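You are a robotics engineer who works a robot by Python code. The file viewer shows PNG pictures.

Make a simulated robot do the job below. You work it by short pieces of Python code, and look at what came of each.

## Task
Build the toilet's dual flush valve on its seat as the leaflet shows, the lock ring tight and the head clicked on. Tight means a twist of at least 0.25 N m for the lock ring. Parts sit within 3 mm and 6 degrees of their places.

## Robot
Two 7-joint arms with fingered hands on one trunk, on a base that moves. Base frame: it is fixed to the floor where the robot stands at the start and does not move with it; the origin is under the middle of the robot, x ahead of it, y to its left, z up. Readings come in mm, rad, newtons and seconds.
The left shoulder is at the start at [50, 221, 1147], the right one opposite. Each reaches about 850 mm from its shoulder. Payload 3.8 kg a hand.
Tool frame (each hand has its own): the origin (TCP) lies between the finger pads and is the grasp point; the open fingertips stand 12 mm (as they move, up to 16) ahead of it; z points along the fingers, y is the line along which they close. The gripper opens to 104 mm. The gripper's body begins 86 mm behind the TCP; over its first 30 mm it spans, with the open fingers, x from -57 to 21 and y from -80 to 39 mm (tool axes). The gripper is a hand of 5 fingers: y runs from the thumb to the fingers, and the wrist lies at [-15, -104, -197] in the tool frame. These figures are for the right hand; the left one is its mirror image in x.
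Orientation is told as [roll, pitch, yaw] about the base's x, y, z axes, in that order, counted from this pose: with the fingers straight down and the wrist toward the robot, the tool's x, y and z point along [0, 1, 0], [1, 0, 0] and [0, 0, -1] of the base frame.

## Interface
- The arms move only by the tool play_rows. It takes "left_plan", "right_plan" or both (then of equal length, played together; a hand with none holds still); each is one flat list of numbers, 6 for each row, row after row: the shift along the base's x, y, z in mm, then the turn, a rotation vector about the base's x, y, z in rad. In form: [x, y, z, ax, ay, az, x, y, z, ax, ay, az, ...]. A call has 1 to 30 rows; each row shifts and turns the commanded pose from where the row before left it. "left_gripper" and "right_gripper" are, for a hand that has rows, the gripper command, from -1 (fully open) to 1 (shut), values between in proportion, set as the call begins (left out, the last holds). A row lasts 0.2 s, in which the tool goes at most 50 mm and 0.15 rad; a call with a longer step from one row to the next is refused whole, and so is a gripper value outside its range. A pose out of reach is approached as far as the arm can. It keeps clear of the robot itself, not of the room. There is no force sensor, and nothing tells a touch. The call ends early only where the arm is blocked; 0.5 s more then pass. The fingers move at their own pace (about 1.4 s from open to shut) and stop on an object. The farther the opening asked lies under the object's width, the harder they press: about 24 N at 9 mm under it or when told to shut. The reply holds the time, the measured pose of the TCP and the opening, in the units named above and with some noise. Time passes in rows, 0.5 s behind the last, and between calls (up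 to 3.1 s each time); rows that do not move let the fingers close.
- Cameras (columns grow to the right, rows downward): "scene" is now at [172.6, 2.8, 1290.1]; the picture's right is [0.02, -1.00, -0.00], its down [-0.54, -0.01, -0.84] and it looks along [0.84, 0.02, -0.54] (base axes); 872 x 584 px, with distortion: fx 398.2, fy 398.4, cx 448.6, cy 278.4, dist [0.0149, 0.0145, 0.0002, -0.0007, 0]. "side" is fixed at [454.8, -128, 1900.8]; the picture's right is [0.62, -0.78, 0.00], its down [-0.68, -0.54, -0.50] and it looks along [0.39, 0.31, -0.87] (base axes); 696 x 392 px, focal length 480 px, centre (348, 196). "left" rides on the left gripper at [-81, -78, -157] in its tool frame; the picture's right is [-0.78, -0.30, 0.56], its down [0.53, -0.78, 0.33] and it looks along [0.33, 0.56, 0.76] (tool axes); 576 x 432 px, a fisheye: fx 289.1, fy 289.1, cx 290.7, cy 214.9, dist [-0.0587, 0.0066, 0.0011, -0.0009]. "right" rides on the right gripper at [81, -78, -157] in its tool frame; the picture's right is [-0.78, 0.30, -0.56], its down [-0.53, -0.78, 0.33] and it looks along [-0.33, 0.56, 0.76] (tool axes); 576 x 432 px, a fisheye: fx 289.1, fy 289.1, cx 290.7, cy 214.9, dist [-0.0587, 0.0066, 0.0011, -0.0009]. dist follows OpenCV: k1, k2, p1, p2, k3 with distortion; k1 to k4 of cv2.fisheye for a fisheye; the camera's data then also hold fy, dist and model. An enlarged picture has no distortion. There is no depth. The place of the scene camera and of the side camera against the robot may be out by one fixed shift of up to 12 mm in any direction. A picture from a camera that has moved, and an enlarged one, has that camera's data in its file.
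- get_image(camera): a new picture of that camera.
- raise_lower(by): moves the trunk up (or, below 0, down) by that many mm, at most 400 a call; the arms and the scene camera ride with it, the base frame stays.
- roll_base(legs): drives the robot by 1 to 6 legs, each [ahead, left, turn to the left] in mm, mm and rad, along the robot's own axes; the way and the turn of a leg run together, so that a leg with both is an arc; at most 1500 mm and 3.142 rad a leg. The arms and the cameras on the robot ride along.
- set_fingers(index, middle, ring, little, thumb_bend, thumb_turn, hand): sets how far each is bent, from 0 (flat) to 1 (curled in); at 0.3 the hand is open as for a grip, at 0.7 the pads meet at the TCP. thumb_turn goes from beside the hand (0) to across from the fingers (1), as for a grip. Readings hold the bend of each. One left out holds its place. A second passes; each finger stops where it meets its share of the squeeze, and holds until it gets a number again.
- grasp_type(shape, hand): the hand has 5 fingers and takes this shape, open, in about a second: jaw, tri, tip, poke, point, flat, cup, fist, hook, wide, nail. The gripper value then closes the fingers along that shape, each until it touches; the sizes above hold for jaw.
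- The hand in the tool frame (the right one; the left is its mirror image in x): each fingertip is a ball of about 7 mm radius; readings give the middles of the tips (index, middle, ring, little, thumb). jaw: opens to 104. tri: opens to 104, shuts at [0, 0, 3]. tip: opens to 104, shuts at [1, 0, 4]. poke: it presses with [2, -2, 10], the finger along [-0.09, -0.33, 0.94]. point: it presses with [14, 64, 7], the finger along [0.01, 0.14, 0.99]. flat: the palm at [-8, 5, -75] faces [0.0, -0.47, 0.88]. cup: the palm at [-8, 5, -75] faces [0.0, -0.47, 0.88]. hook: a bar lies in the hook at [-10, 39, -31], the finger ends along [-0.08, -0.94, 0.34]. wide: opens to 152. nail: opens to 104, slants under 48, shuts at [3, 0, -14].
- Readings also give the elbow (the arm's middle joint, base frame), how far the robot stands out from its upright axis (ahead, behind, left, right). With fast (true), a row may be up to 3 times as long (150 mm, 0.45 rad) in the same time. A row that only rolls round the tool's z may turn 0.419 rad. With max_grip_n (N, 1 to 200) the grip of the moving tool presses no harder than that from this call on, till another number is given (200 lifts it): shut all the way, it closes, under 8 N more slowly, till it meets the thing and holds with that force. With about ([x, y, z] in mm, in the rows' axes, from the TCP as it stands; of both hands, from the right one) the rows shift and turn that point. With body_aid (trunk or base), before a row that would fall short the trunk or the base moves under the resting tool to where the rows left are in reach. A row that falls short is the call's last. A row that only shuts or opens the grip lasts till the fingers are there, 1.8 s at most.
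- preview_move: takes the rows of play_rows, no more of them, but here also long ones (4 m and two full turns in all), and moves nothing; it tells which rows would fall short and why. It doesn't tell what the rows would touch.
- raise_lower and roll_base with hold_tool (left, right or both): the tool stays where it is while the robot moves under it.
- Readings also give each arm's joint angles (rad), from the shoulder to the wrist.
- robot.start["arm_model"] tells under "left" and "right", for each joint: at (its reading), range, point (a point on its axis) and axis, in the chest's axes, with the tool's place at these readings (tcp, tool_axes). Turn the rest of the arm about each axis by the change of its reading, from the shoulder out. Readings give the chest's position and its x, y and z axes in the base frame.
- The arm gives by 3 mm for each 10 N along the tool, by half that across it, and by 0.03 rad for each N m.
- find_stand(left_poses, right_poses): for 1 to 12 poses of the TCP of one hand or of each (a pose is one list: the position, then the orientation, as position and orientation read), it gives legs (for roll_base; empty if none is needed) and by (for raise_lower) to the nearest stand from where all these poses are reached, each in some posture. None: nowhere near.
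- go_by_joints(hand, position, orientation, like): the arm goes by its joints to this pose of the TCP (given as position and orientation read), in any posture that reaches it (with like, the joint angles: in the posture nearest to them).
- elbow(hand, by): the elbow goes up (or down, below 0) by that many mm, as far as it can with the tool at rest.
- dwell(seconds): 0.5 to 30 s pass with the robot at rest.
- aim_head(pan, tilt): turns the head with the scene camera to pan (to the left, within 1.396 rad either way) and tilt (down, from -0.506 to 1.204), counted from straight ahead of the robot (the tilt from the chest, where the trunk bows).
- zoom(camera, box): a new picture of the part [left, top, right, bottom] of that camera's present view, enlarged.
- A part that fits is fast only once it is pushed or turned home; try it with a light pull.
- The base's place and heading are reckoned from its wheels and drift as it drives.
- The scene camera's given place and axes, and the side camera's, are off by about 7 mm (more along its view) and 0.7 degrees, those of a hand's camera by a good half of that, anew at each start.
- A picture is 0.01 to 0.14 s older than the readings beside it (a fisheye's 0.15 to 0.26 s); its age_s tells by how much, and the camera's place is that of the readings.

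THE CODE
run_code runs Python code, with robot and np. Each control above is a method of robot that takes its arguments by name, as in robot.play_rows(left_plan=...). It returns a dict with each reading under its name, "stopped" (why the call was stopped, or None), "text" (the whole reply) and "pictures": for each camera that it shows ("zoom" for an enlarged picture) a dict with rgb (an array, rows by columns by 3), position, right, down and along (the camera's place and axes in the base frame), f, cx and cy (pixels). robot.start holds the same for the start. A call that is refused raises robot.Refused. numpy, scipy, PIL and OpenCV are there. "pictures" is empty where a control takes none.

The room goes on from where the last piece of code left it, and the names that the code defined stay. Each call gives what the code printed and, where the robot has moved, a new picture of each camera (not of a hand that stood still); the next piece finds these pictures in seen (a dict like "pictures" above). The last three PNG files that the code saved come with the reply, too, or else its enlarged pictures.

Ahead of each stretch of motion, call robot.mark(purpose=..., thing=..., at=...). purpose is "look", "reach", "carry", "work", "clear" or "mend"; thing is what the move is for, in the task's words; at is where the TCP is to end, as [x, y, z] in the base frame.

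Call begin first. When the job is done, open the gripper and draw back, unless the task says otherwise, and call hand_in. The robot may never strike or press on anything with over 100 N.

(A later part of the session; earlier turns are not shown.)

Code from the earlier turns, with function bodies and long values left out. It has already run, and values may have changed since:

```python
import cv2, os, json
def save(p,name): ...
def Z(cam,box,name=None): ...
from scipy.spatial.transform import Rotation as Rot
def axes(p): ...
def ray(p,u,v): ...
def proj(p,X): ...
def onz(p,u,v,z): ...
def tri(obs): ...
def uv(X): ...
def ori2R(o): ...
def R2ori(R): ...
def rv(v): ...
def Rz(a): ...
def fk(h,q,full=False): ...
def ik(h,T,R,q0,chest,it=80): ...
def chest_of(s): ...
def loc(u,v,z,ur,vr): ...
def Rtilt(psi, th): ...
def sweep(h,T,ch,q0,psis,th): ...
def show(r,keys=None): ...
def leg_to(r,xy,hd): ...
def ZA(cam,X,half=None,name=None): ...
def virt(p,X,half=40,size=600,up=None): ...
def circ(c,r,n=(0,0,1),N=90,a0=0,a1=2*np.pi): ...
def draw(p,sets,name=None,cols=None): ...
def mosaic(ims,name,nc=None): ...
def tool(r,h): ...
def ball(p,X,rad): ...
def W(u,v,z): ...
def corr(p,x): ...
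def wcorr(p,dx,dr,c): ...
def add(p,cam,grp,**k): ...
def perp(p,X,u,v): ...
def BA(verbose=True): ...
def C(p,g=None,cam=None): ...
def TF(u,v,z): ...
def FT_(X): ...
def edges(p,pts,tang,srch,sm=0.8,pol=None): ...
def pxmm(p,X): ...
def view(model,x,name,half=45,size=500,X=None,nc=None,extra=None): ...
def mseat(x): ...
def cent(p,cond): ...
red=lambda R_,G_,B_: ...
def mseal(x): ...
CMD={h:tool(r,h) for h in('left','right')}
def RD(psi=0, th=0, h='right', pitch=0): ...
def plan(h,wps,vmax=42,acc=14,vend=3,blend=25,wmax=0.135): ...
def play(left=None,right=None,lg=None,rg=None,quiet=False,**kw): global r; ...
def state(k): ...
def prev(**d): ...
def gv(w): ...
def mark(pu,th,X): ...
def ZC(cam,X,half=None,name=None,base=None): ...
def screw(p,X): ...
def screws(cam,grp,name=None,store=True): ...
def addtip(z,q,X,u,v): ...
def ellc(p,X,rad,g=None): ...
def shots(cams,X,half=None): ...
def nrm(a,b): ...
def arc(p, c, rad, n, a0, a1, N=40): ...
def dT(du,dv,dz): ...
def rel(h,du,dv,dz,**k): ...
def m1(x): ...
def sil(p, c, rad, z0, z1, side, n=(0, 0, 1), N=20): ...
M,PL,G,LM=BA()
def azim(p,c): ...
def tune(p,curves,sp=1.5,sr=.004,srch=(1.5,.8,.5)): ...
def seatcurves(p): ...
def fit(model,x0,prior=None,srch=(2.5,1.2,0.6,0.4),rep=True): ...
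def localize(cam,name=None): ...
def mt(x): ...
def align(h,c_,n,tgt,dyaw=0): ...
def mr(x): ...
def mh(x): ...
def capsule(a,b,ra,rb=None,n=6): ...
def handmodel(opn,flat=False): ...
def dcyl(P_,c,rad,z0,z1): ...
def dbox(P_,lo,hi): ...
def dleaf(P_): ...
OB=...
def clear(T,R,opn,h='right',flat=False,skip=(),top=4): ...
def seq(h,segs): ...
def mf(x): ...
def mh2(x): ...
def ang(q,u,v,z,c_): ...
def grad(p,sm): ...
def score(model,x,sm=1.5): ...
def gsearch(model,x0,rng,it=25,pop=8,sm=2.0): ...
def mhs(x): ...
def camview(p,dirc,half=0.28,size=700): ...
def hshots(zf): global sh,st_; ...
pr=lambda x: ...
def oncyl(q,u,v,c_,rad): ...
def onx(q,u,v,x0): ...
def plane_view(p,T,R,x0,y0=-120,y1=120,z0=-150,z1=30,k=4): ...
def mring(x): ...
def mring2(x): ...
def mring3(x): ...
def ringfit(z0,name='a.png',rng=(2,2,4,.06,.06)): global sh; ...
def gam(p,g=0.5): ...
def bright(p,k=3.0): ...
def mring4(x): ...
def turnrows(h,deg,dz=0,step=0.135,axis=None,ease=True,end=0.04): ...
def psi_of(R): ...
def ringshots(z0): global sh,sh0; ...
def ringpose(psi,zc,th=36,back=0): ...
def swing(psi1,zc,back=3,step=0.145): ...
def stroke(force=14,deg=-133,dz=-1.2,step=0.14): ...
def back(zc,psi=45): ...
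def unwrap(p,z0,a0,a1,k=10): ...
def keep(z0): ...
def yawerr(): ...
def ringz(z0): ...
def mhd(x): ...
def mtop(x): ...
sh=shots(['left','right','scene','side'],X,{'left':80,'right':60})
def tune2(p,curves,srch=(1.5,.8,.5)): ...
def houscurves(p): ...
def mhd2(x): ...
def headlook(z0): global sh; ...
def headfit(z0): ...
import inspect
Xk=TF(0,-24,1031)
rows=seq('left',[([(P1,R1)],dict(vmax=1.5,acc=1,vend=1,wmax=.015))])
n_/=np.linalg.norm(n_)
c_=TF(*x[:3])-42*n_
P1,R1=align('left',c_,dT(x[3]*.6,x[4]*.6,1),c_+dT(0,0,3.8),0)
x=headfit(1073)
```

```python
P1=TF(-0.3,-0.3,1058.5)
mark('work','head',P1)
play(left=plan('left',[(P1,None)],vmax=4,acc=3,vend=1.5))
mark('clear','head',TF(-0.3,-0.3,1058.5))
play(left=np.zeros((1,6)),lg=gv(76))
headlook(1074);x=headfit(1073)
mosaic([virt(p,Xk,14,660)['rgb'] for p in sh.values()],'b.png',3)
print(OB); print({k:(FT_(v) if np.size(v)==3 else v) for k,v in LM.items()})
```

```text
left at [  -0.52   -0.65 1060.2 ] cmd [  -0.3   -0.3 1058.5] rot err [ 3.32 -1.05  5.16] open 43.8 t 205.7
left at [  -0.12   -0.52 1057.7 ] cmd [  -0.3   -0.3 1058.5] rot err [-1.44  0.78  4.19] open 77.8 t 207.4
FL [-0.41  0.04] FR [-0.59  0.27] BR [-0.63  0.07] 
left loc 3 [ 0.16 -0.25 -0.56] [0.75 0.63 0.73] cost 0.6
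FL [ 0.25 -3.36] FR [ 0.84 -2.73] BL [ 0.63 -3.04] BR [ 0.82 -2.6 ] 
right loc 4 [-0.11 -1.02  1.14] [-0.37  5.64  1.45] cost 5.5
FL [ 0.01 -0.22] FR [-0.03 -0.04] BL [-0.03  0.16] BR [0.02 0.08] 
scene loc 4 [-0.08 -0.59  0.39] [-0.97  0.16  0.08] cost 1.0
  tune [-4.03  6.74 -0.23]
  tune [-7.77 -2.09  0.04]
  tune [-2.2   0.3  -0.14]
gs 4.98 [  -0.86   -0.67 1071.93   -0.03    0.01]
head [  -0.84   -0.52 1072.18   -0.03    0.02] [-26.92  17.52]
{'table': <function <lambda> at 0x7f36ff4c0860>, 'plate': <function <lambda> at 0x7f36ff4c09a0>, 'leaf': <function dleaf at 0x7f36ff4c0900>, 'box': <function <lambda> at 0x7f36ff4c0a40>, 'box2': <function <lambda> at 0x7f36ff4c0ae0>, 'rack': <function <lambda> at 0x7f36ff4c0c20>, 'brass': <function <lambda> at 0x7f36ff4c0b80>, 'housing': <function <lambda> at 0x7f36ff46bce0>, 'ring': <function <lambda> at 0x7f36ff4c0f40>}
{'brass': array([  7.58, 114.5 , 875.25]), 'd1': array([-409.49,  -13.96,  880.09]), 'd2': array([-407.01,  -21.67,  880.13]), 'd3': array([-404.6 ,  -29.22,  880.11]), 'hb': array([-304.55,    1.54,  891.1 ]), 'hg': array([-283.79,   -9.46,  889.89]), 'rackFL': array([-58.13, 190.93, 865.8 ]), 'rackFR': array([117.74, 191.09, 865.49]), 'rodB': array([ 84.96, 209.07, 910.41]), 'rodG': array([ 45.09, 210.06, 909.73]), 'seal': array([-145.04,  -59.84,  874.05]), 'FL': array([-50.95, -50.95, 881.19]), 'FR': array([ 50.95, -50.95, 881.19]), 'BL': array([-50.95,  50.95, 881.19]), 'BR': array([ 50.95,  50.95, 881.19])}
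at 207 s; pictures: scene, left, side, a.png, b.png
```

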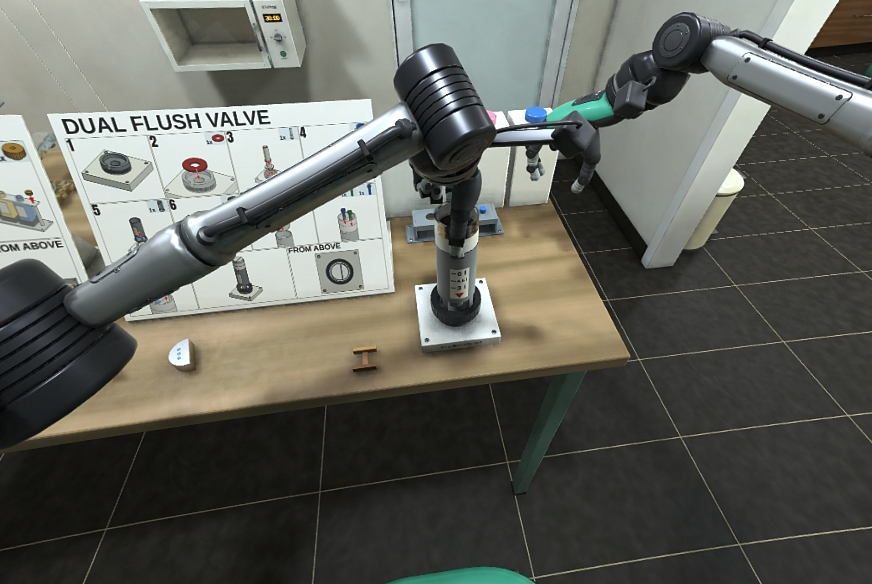

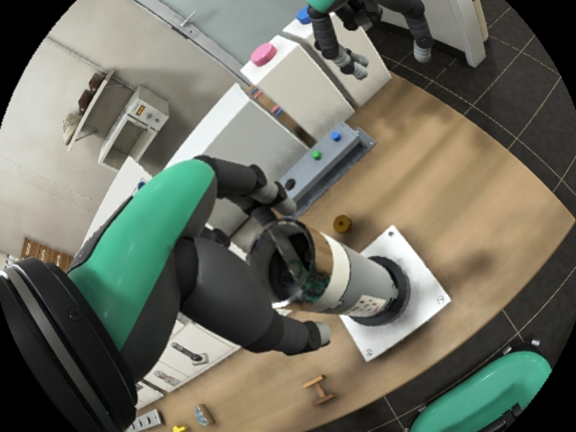

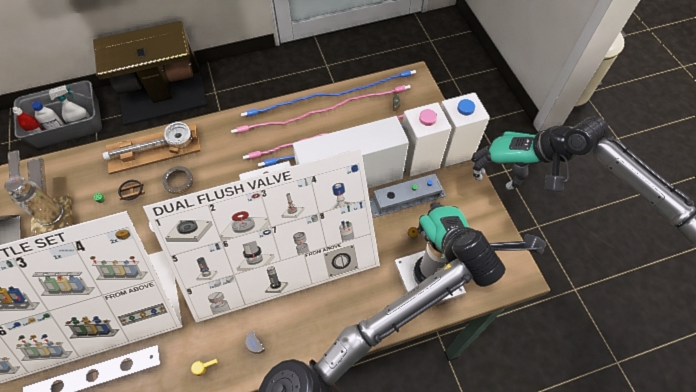

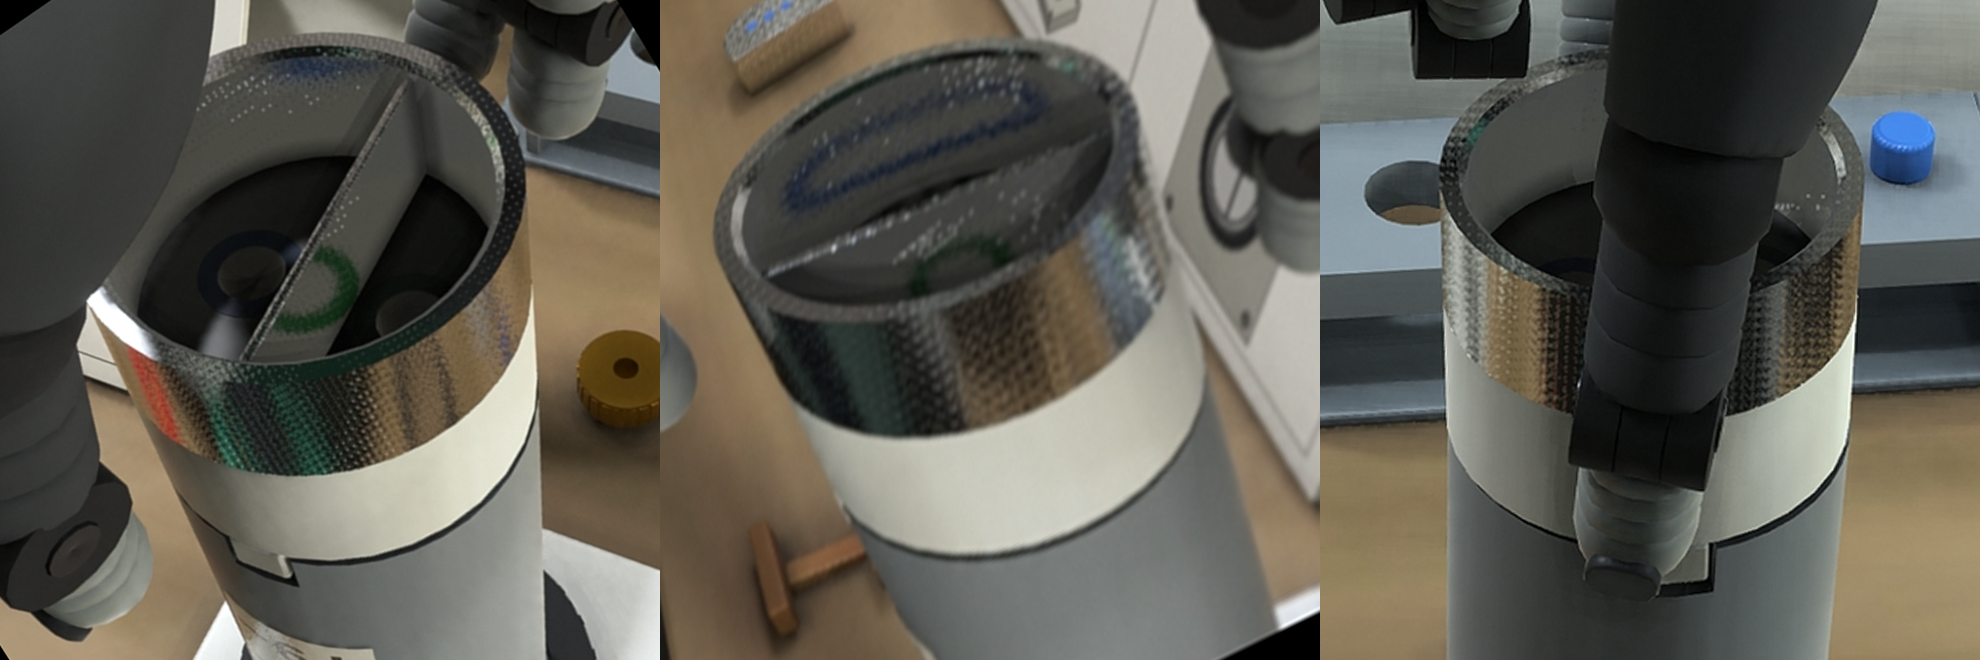

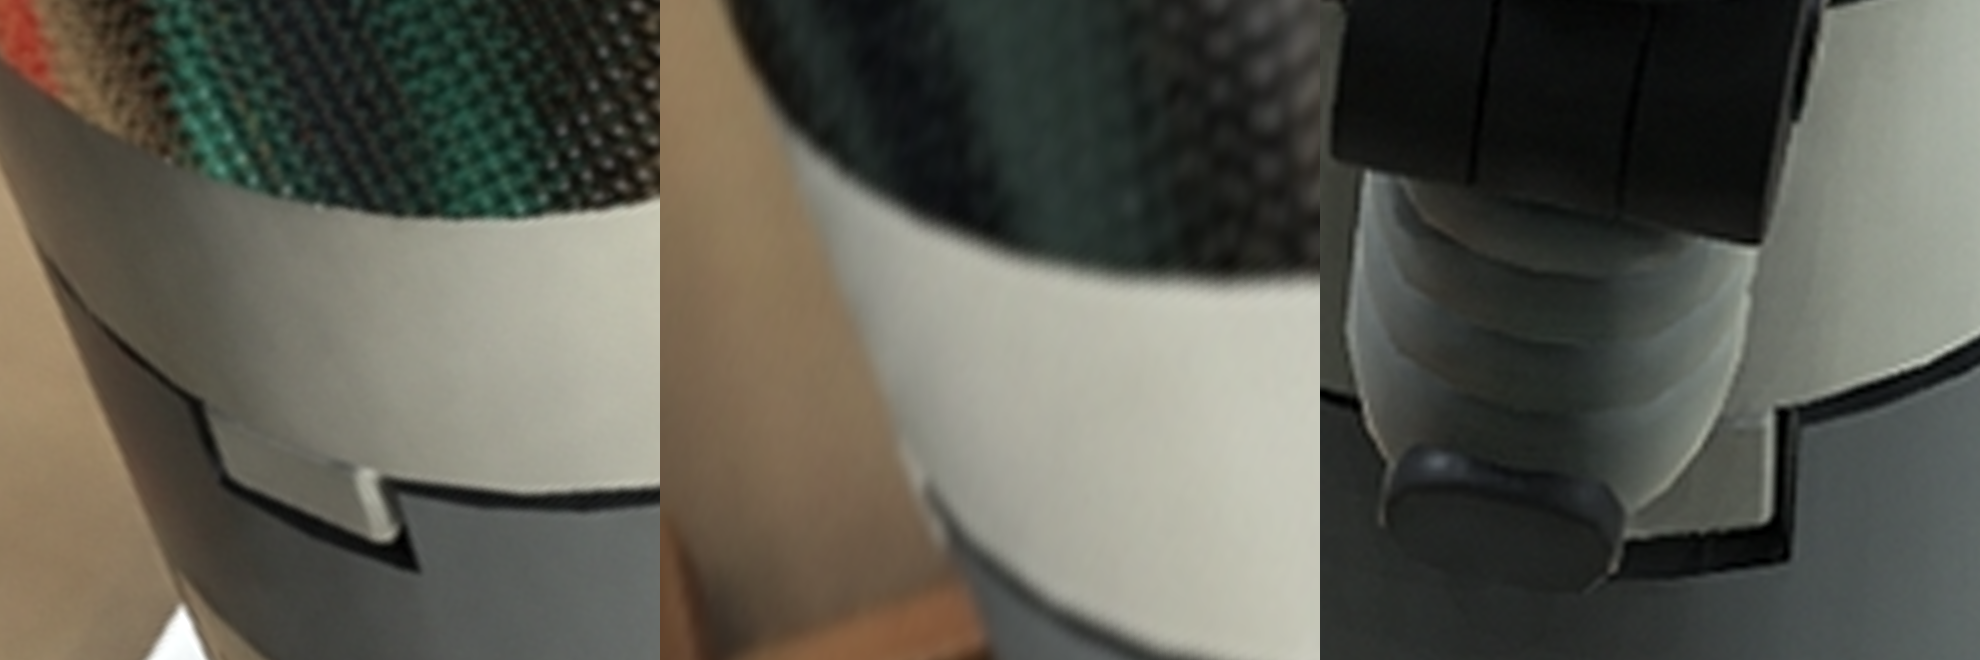

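```python
XB=TF(-407,-21,872)
sb=shots(['scene','side','left','right'],XB,{'left':40,'right':40})
mosaic([virt(p,XB,40,490)['rgb'] for p in sb.values()],'a.png',4)
z1=Z('scene',[310,175,400,245]);z2=Z('scene',[300,235,400,305]);z3=Z('side',[190,265,260,320])
mosaic([cv2.resize(np.asarray(z['rgb']),(660,500)) for z in(z1,z2,z3)],'b.png',3)
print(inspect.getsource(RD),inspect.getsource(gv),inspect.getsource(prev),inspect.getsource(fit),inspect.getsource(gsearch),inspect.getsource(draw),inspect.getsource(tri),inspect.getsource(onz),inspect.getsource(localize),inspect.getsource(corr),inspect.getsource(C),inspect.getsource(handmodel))
```

```text
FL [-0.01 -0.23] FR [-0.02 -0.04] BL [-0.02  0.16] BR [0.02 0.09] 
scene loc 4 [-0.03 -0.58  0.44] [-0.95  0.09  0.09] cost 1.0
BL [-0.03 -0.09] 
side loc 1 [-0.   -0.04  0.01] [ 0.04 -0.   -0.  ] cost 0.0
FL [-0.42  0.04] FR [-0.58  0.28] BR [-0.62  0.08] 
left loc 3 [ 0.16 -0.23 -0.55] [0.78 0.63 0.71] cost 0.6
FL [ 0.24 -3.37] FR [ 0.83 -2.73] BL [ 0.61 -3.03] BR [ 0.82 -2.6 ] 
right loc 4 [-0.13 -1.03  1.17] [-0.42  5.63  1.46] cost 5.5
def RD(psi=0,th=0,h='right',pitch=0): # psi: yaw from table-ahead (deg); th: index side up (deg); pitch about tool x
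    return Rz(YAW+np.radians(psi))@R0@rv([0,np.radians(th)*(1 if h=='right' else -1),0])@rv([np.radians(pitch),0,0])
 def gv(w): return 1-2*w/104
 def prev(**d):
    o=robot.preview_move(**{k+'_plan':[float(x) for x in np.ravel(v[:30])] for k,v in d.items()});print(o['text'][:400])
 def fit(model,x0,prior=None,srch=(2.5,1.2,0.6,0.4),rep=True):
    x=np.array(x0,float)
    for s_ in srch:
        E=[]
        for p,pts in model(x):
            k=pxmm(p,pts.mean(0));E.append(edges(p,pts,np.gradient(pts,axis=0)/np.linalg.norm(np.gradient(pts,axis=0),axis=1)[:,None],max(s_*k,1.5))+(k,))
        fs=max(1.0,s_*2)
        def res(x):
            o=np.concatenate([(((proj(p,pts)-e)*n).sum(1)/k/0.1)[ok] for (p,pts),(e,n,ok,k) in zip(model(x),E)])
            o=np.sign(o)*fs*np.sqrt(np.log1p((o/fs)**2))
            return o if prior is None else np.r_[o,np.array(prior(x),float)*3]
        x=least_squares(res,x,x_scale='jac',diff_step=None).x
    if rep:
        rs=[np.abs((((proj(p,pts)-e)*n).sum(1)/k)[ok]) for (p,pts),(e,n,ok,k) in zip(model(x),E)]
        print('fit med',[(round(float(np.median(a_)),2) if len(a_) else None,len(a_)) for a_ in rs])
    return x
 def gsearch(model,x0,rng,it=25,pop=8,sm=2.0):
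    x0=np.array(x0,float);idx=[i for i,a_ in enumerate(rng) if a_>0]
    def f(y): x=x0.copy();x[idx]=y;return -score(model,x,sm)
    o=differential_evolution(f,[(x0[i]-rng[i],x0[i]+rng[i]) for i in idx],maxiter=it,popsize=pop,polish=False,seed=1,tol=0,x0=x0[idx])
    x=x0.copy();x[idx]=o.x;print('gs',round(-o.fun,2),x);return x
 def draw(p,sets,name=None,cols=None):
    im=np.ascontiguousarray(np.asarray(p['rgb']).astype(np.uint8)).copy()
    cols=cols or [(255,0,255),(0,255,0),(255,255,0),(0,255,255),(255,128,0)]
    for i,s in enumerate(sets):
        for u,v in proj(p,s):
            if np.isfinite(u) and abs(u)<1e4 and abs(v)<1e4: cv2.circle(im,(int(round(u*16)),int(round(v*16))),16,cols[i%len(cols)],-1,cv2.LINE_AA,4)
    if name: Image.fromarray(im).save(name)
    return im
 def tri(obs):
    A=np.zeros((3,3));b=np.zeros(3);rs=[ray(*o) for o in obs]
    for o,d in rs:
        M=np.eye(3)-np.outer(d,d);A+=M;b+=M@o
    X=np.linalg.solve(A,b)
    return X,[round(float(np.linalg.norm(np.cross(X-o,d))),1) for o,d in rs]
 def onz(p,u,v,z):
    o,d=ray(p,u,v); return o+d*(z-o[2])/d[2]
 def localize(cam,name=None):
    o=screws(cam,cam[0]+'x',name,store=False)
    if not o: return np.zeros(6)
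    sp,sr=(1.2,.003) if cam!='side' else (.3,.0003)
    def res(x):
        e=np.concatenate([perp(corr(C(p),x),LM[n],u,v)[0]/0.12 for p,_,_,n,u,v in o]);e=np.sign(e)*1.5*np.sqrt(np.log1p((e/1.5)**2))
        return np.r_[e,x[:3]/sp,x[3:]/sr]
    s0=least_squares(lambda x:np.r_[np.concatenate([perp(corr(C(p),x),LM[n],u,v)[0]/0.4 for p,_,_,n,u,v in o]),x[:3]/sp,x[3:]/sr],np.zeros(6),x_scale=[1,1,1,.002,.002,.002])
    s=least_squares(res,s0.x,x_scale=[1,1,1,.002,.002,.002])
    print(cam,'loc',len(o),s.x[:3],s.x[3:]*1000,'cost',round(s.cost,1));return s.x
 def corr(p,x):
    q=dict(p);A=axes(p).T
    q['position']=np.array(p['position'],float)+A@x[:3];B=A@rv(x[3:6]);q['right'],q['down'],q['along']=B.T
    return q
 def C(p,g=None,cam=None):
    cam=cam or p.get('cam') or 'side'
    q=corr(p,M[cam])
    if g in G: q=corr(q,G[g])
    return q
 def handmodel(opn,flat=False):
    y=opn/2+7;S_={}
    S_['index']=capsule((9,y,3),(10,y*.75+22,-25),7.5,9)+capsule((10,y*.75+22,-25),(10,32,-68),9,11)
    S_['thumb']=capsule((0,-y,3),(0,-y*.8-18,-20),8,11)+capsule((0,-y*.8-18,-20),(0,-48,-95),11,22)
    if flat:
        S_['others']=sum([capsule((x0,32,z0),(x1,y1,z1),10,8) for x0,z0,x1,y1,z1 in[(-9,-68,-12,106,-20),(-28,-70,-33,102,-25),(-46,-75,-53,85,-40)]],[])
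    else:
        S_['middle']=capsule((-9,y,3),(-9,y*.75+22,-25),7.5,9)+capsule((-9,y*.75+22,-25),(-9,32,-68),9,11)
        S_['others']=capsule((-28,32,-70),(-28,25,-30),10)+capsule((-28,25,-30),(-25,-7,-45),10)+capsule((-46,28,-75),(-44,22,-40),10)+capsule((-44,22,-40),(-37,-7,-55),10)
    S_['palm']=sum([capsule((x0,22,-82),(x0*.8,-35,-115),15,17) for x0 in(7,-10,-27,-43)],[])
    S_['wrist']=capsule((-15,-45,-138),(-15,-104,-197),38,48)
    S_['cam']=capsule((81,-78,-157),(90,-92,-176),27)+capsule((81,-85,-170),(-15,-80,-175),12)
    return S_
at 207 s; pictures: a.png, b.png
```

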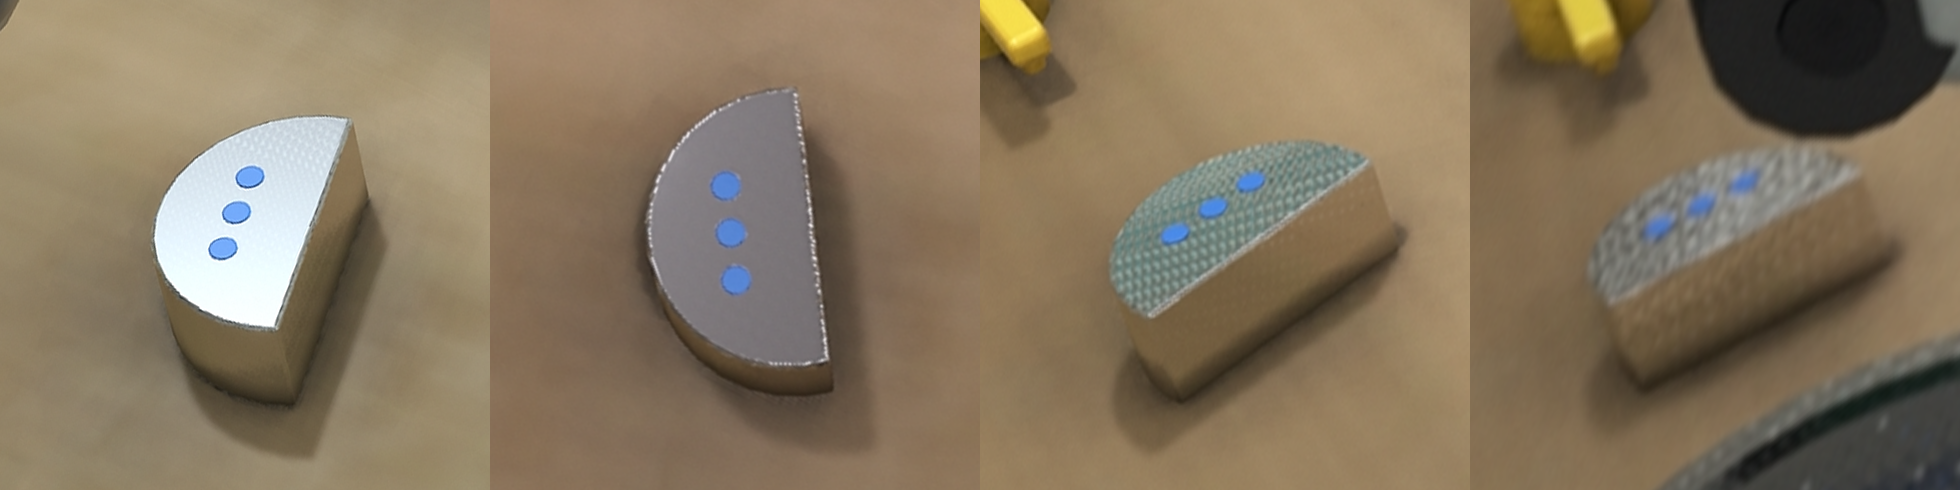

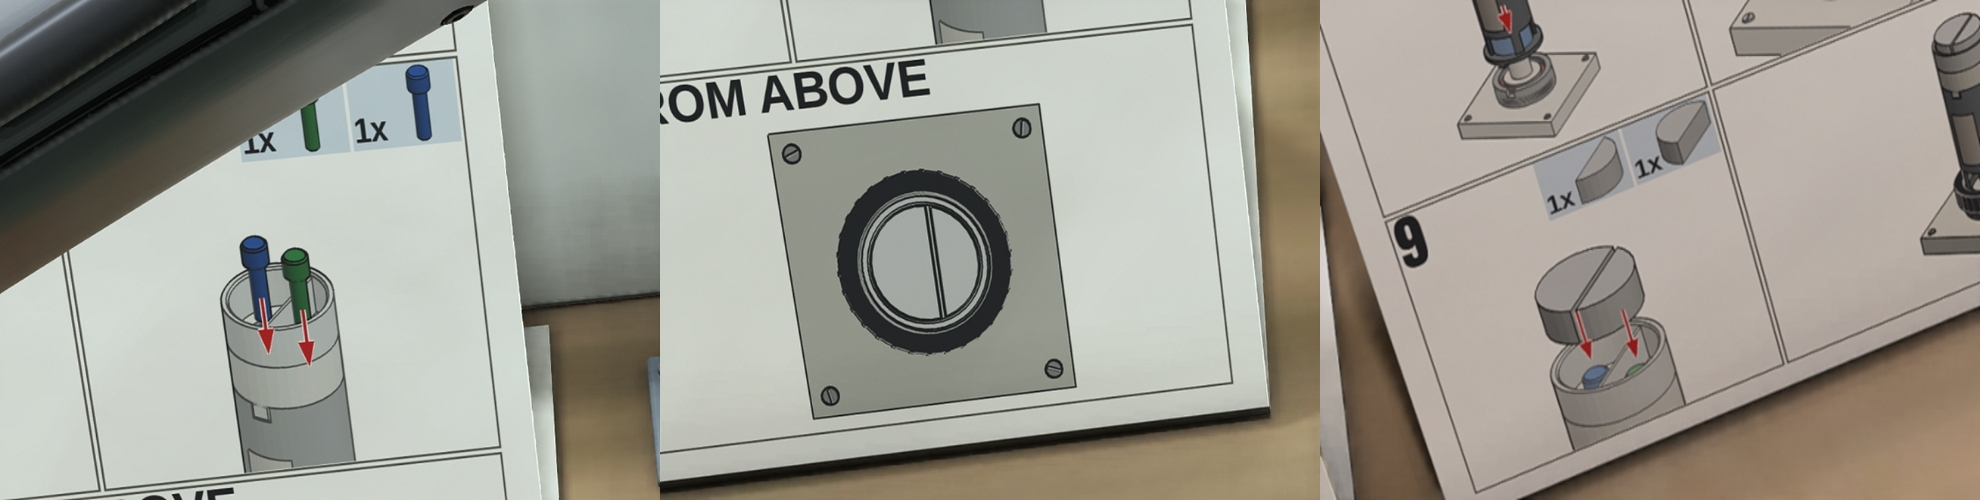

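```python
vs={k:virt(p,XB,40,490) for k,p in sb.items()}
o_={'far':dict(scene=(350,119),side=(796-490,88),left=(1369-980,162),right=(1858-1470,173)),
    'near':dict(scene=(277,329),side=(828-490,360),left=(1151-980,318),right=(1614-1470,305)),
    'nearb':dict(scene=(294,403),side=(833-490,390),left=(1181-980,399),right=(1643-1470,387)),
    'd2':dict(scene=(236,212),side=(731-490,233),left=(1213-980,208),right=(1701-1470,205))}
for n,o in o_.items():
    X,e=tri([(vs[k],*uv) for k,uv in o.items()]);print(n,FT_(X),e)
def btn_pts(c_,yaw,R_,d,n=(0,0,1),H=19.5):
    # c_: circle centre on top; yaw: direction (table, rad) of the flat's outward normal; d: flat's offset along that normal
    n=np.array(n,float);n/=np.linalg.norm(n);e1=dT(np.cos(yaw),np.sin(yaw),0);e1-=n*(e1@n);e1/=np.linalg.norm(e1);e2=np.cross(n,e1)
    a0=np.arccos(d/R_);t=np.linspace(a0+.08,2*np.pi-a0-.08,60);w=np.sqrt(R_**2-d**2)
    A=c_+R_*(np.outer(np.cos(t),e1)+np.outer(np.sin(t),e2));F=c_+d*e1+np.outer(np.linspace(-w+2,w-2,30),e2)
    return A,F,[c_+d*e1+s*w*e2-np.outer(np.linspace(1,H-1,10),n) for s in(1,-1)],n
def mb(x):
    o=[]
    for k in('scene','side','left'):
        A,F,E,n=btn_pts(TF(*x[:3])+ (dT(*x[6:8],0) if k=='side' else 0),x[3],x[4],x[5]);o+=[(sb[k],A),(sb[k],F)]
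    return o
xb=fit(mb,[-397.5,-18.6,880,np.radians(17.5),23.5,3.5,0,0],srch=(1.5,.8,.5));print(xb,np.degrees(xb[3]))
A,F,E,n=btn_pts(TF(*xb[:3]),*xb[3:6])
mosaic([draw(v,[A,F,np.vstack(E),F-19.5*n]) for v in vs.values()],'a.png',4)
```

```text
far [-401.65    4.88  879.29] [0.2, 0.1, 0.2, 0.2]
near [-387.64  -38.78  878.44] [0.2, 0.2, 0.1, 0.2]
nearb [-387.48  -39.13  861.8 ] [0.4, 0.4, 0.3, 0.5]
d2 [-407.15  -21.02  879.7 ] [0.1, 0.2, 0.2, 0.1]
fit med [(0.03, 54), (0.07, 19), (0.07, 44), (0.09, 24), (0.08, 41), (0.15, 11)]
[-397.73  -17.81  879.31    0.31   23.21    3.7    -0.29   -0.26] 17.981371551890064
at 207 s; pictures: a.png
```

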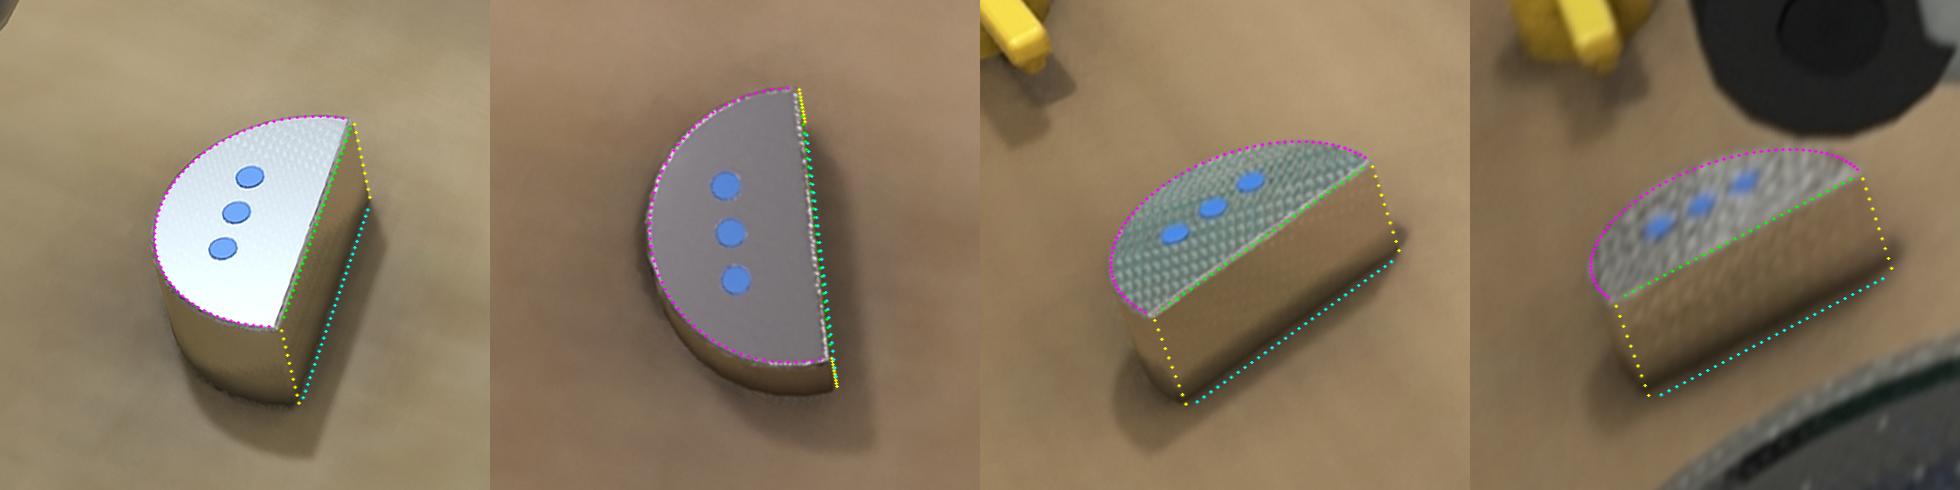

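```python
mark('reach','blue rod',TF(85,209,940))
r=robot.grasp_type(shape='nail',hand='right');print(r['text'][:1500])
print([k for k in r if 'tip' in k or 'fing' in k or 'bend' in k])
for ps in(-10,0,8,15,25): print(ps,clear(TF(85,209,900),RD(ps),22,'right',skip=('rack','table','ring')))
print(clear(TF(-407.2,-20.9,878),RD(-72,h='left'),44,'left',skip=('ring',),top=6))
rl=plan('left',[(TF(-2,-2,1105),None),(TF(-230,-45,1090),RD(-45,h='left')),(TF(-407.2,-21,975),RD(-72,h='left')),(TF(-407.2,-20.9,915),None)],blend=45)
rr=plan('right',[(TF(100,175,985),RD(8)),(TF(85,207,940),None)],blend=30,vmax=25,acc=7)
print(len(rl),len(rr));prev(left=rl);prev(right=rr)
```

```text
clock: 208.3
left_position: [846.6, -17.3, 1057.8]
left_orientation: [0.027, -0.024, 0.84]
left_opening: 77.8
left_shape: tri
left_bend: [0.4, 0.41, 0.95, 0.96, 0.4, 0.99]
left_fingertips: [[-8.9, 45.3, 4.2], [8.0, 44.9, 4.0], [24.9, -6.8, -54.8], [36.1, -8.6, -61.6], [0.4, -46.4, 3.2]]
left_joint angles: [1.176, 0.211, -1.152, 1.724, 0.541, -1.653, 1.049]
left_elbow: [463.4, -6.7, 1150.2]
right_position: [1052.0, -16.6, 1030.6]
right_orientation: [0.003, 0.002, 1.791]
right_opening: 102.1
right_shape: nail
right_bend: [0.31, 0.91, 0.95, 0.96, 0.31, 0.97]
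right_fingertips: [[0.1, 56.7, 2.7], [-9.6, -4.0, -42.2], [-24.8, -7.1, -55.5], [-36.1, -8.0, -62.3], [-0.2, -57.6, 2.6]]
right_joint angles: [1.349, 0.843, -1.25, 1.265, 1.653, -1.051, -0.482]
right_elbow: [998.2, -429.7, 1215.4]
trunk travel left (down, up): [-334.0, 122.0]
robot x, y, heading: [519.1, -395.5, 0.988]
stands out: [669.0, 369.0, 348.0, 491.0]
chest position: [507.5, -406.8, 1263.7]
chest axes: [[0.5509, 0.8336, -0.0413], [-0.8343, 0.5514, 0.0001], [0.0228, 0.0344, 0.9991]]
head pan, tilt: [-0.119, 0.799]
['left_bend', 'left_fingertips', 'right_bend', 'right_fingertips']
-10 [(12, 'index', 'box2'), (16, 'middle', 'box2'), (20, 'palm', 'box2'), (21, 'others', 'box2')]
0 [(13, 'middle', 'box2'), (14, 'index', 'box2'), (16, 'others', 'box2'), (21, 'palm', 'box2')]
8 [(12, 'others', 'box2'), (13, 'middle', 'box2'), (15, 'index', 'box2'), (15, 'palm', 'box2')]
15 [(9, 'others', 'box2'), (11, 'palm', 'box2'), (12, 'middle', 'box2'), (17, 'index', 'box2')]
25 [(3, 'others', 'box2'), (5, 'palm', 'box2'), (13, 'middle', 'box2'), (21, 'index', 'box2')]
[(6, 'thumb', 'table'), (7, 'index', 'table'), (7, 'middle', 'table'), (38, 'others', 'table'), (52, 'others', 'leaf'), (63, 'middle', 'leaf')]
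17 11
every row is in reach
left fingertips at the last pose, as now bent (base frame): [[533.0, 162.0, 911.0], [537.0, 179.0, 911.0], [491.0, 208.0, 970.0], [491.0, 219.0, 976.0], [447.0, 194.0, 912.0]]
every row is in reach
right fingertips at the last pose, as now bent (base frame): [[1053.0, 163.0, 939.0], [1037.0, 104.0, 985.0], [1050.0, 95.0, 997.0], [1060.0, 89.0, 1004.0], [1006.0, 58.0, 940.0]]
at 208 s; pictures: scene, right, side
```

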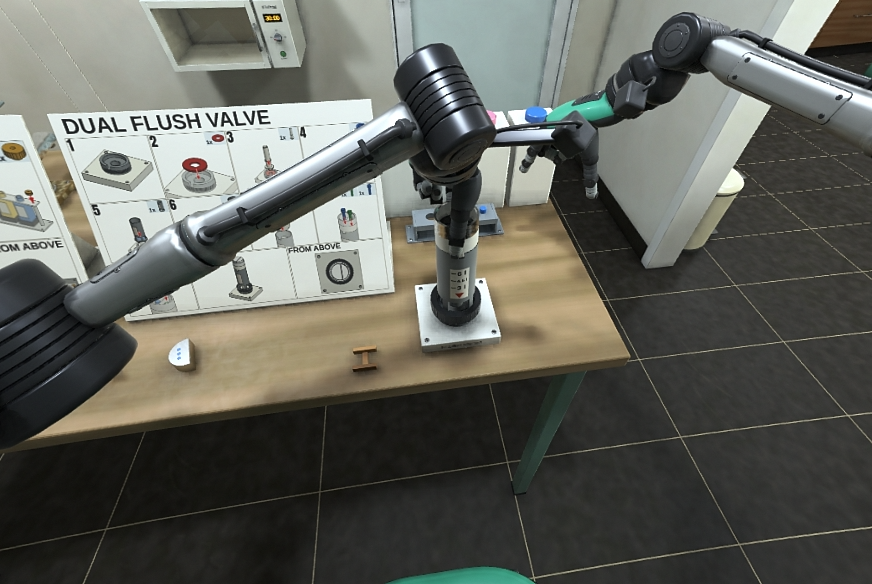

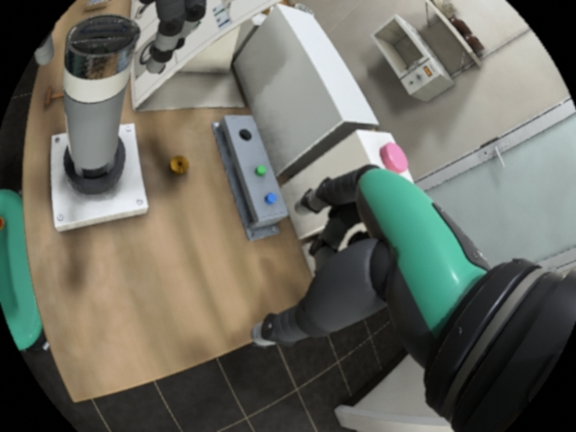

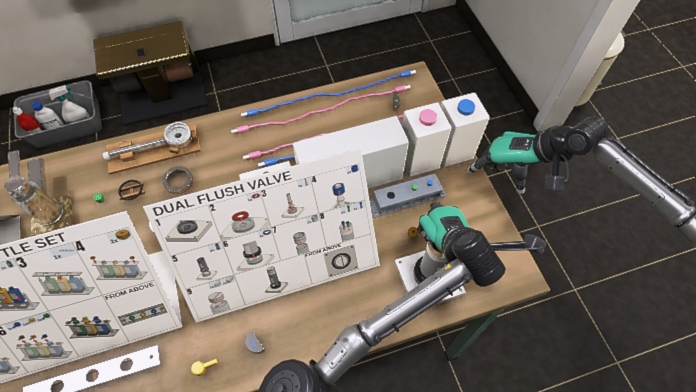

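```python
rr=plan('right',[(TF(100,175,985),RD(5)),(TF(84,207,932),None)],blend=30,vmax=16,acc=5)
print(len(rr))
mark('reach','blue rod',TF(84,207,932))
play(left=rl,right=rr,rg=gv(24),max_grip_n=200)
print(r['right_fingertips'],r['right_bend'])
X=TF(85,209,922)
sh=shots(['right','scene','side'],X,{'right':60})
mosaic([virt(p,X,40,660)['rgb'] for p in sh.values()],'a.png',3)
```

```text
14
left at [-406.59  -22.34  916.1 ] cmd [-407.2  -20.9  915. ] rot err [ 1.88 -2.54  1.71] open 77.9 t 212.2
right at [ 86.73 206.2  933.2 ] cmd [ 84. 207. 932.] rot err [-3.63 -4.33  0.82] open 24.1 t 212.2
[[2.0, 18.8, -13.1], [-9.3, -3.7, -46.5], [-24.8, -7.1, -55.5], [-37.1, -7.4, -60.6], [1.5, -20.2, -15.4]] [0.71, 0.93, 0.95, 0.96, 0.5, 1.0]
BL [-0.94 -2.13] BR [-0.1  -2.01] 
right loc 2 [-0.21 -0.11  1.85] [0.94 2.02 0.59] cost 1.6
FL [ 0.06 -0.13] FR [ 0.08 -0.18] BL [-0.01  0.12] BR [0.07 0.05] 
scene loc 4 [-0.36 -0.4   0.59] [-0.67  0.47 -0.26] cost 0.6
FL [-0.17 -0.3 ] FR [-0.2  -0.29] BL [-0.1 -0.1] 
side loc 3 [ 0.03 -0.11  0.06] [ 0.11  0.02 -0.08] cost 1.1
at 212 s; pictures: scene, right, left, side, a.png
```

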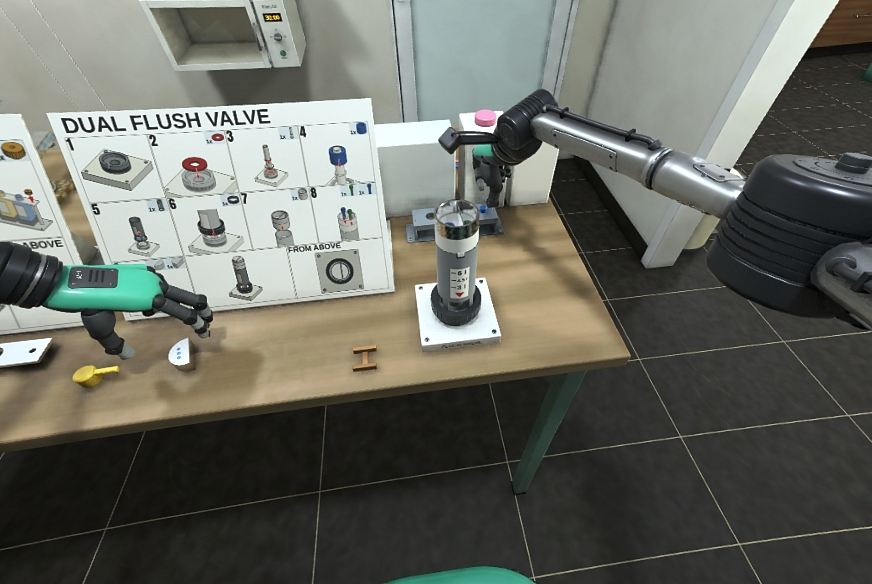

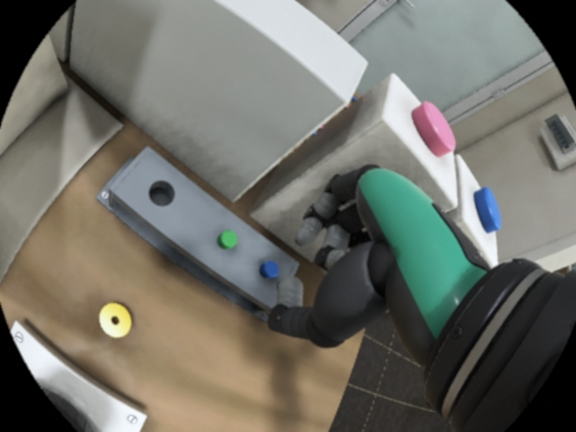

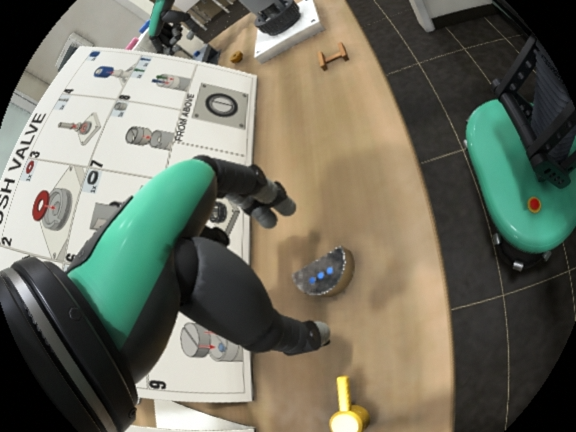

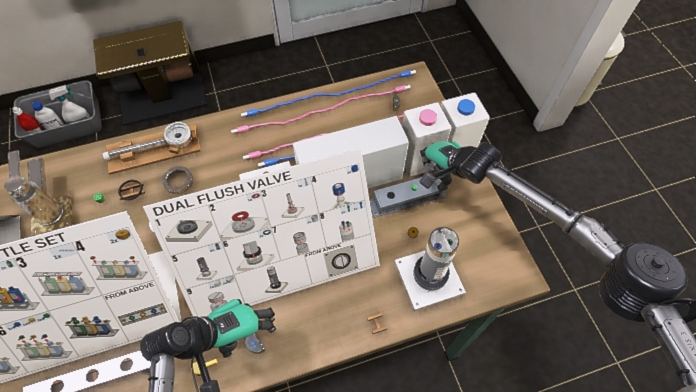

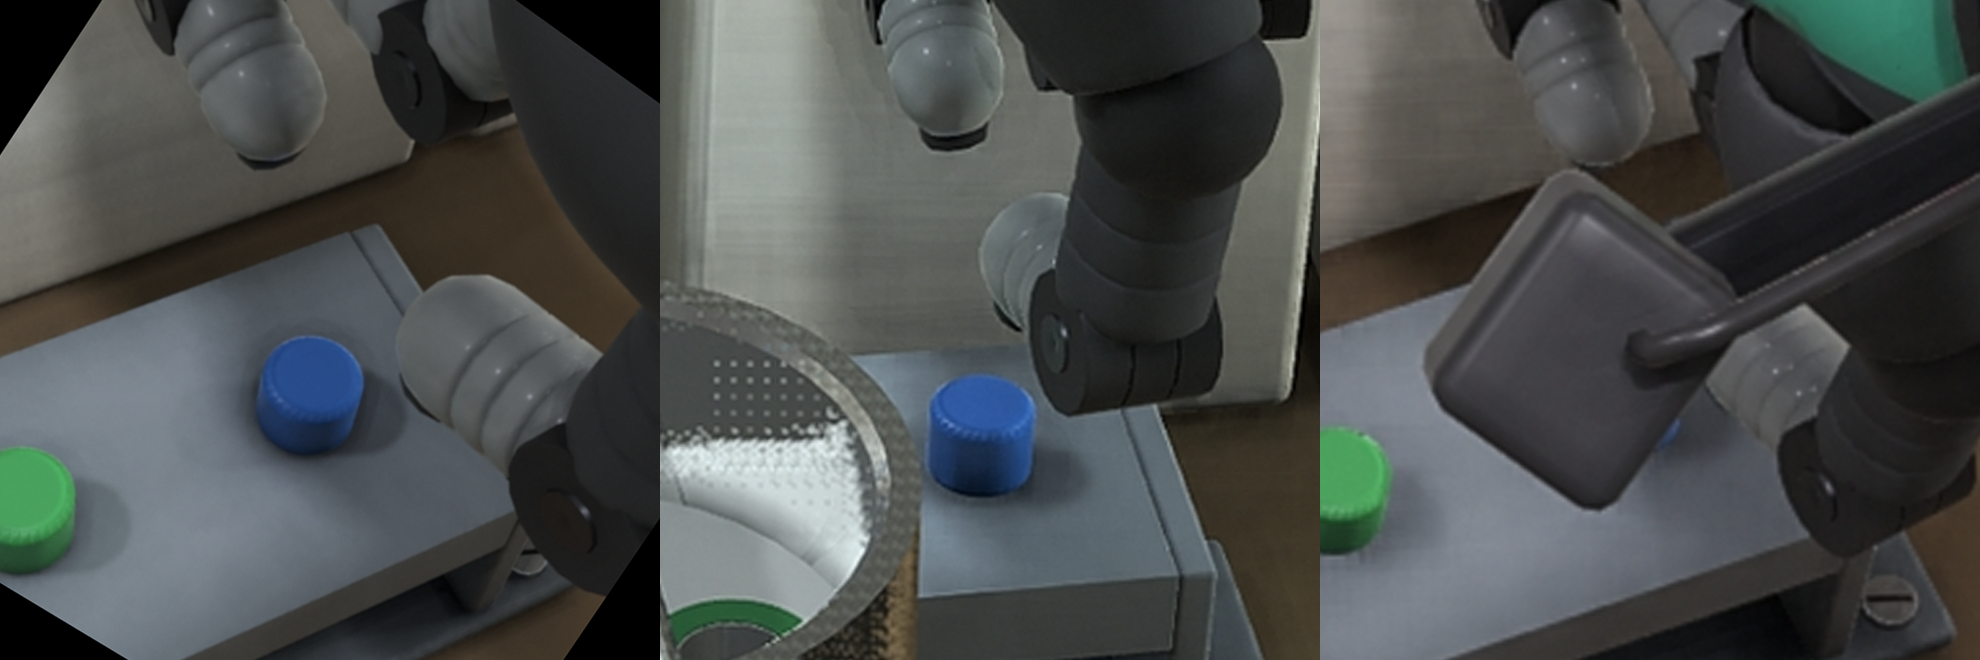

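```python
vs={k:virt(p,X,40,660) for k,p in sh.items()}
o_={'rodtop':dict(right=(317,371),scene=(984-660,402)),
    'idx':dict(right=(262,97),scene=(946-660,75),side=(1590-1320,105)),
    'thb':dict(right=(462,340),scene=(1040-660,255)),
    'idxnail':dict(right=(268,168),scene=(953-660,148)),
    'thbknuck':dict(right=(566,532),scene=(1053-660,342),side=(1818-1320,494))}
T,R=tool(r,'right')
for n,o in o_.items():
    Y,e=tri([(vs[k],*uv) for k,uv in o.items()]);print(n,FT_(Y),e,'tool',R.T@(Y-T))
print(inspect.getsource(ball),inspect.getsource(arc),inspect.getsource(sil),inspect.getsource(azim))
def mrod(x):
    o=[];c_=TF(*x[:3])
    for k in('right','scene'):
        p=sh[k];a_=azim(p,c_);n=np.array([0,0,1.])
        o+=[(p,arc(p,c_-x[4]*n,x[3]-.3,n,a_-70,a_+70,30)),(p,arc(p,c_-.3*n,x[3]-.4,n,a_+110,a_+250,30))]+[(p,sil(p,c_,x[3],-8,-2,s_,n,10)) for s_ in(1,-1)]
    return o
xr=fit(mrod,[85,209,910.4,6,9],srch=(1.2,.6,.4));print(xr)
sl=shots(['left'],X,{'left':24})
mosaic([draw(vs[k],[pts for p,pts in mrod(xr) if p is sh[k]]) for k in('right','scene')]+[virt(sl['left'],X,60,660)['rgb']],'a.png',3)
```

```text
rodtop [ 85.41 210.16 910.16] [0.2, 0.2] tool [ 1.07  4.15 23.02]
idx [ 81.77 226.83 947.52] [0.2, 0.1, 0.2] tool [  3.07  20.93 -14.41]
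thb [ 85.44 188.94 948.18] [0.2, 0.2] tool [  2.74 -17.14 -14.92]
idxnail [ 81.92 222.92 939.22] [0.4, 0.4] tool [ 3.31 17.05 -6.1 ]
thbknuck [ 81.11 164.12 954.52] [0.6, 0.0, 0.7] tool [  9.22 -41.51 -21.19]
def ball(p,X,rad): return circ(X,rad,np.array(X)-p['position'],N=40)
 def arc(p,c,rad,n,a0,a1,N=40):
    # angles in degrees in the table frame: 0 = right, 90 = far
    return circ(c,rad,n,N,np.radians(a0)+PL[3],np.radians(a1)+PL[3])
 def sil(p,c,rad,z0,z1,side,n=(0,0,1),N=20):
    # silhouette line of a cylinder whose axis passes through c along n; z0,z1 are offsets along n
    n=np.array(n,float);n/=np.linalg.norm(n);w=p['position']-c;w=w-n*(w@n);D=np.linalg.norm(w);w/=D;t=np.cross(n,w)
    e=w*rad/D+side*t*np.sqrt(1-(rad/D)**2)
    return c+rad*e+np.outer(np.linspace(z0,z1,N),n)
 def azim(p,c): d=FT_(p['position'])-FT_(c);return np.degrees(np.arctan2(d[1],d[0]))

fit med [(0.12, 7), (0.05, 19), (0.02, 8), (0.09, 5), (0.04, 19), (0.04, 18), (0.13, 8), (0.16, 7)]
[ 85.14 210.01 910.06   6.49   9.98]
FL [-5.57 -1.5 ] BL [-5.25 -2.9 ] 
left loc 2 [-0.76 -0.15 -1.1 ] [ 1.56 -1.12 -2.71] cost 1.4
at 212 s; pictures: a.png
```

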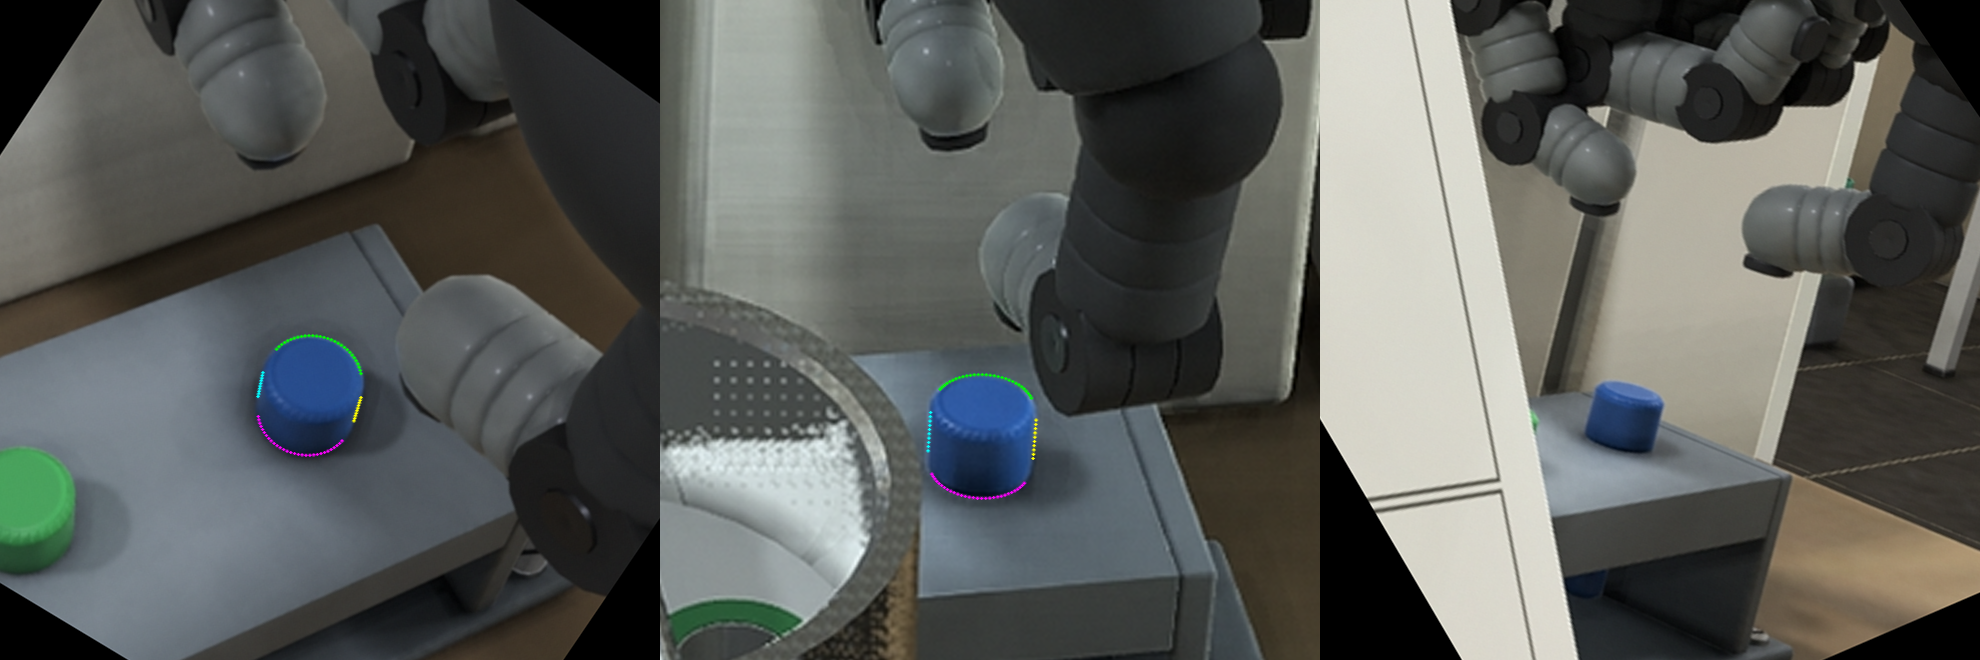

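```python
Pr=CMD['right'][0]+dT(1.55,2.1,-39.4);Pl=TF(-407.2,-20.7,878.2)
rr=plan('right',[(CMD['right'][0]+dT(1.55,2.1,-18),None),(Pr,None)],vmax=10,acc=4,vend=1.5,blend=8)
rl=plan('left',[(Pl,None)],vmax=10,acc=4,vend=1.5)
print(len(rr),len(rl));mark('reach','blue rod',Pr)
play(left=rl,right=rr,lg=gv(42))
X=TF(85,210,908)
sh=shots(['right','scene'],X,{'right':60});sl=shots(['left','scene'],XB,{'left':70})
mosaic([virt(p,X,35,490)['rgb'] for p in sh.values()]+[virt(p,XB,45,490)['rgb'] for p in sl.values()],'a.png',4)
```

```text
7 7
left at [-405.85  -22.94  879.3 ] cmd [-407.2  -20.7  878.2] rot err [ 3.78 -1.92  1.72] open 42.4 t 213.9
right at [ 85.91 207.69 894.1 ] cmd [ 85.55 209.1  892.6 ] rot err [ 2.26 -2.81  2.81] open 22.6 t 213.9

FL [-0.02 -0.16] FR [ 0.01 -0.19] BL [-0.1  0.1] BR [0.01 0.03] 
scene loc 4 [-0.31 -0.41  0.67] [-0.64  0.5  -0.23] cost 0.6
FL [-4.45 -0.43] BL [-4.75 -1.85] 
left loc 2 [-0.15  0.1  -1.19] [ 1.55 -1.29 -0.46] cost 0.9
FL [-0.02 -0.16] FR [ 0.01 -0.19] BL [-0.1  0.1] BR [0.01 0.03] 
scene loc 4 [-0.31 -0.41  0.67] [-0.64  0.5  -0.23] cost 0.6
at 214 s; pictures: scene, right, left, side, a.png
```

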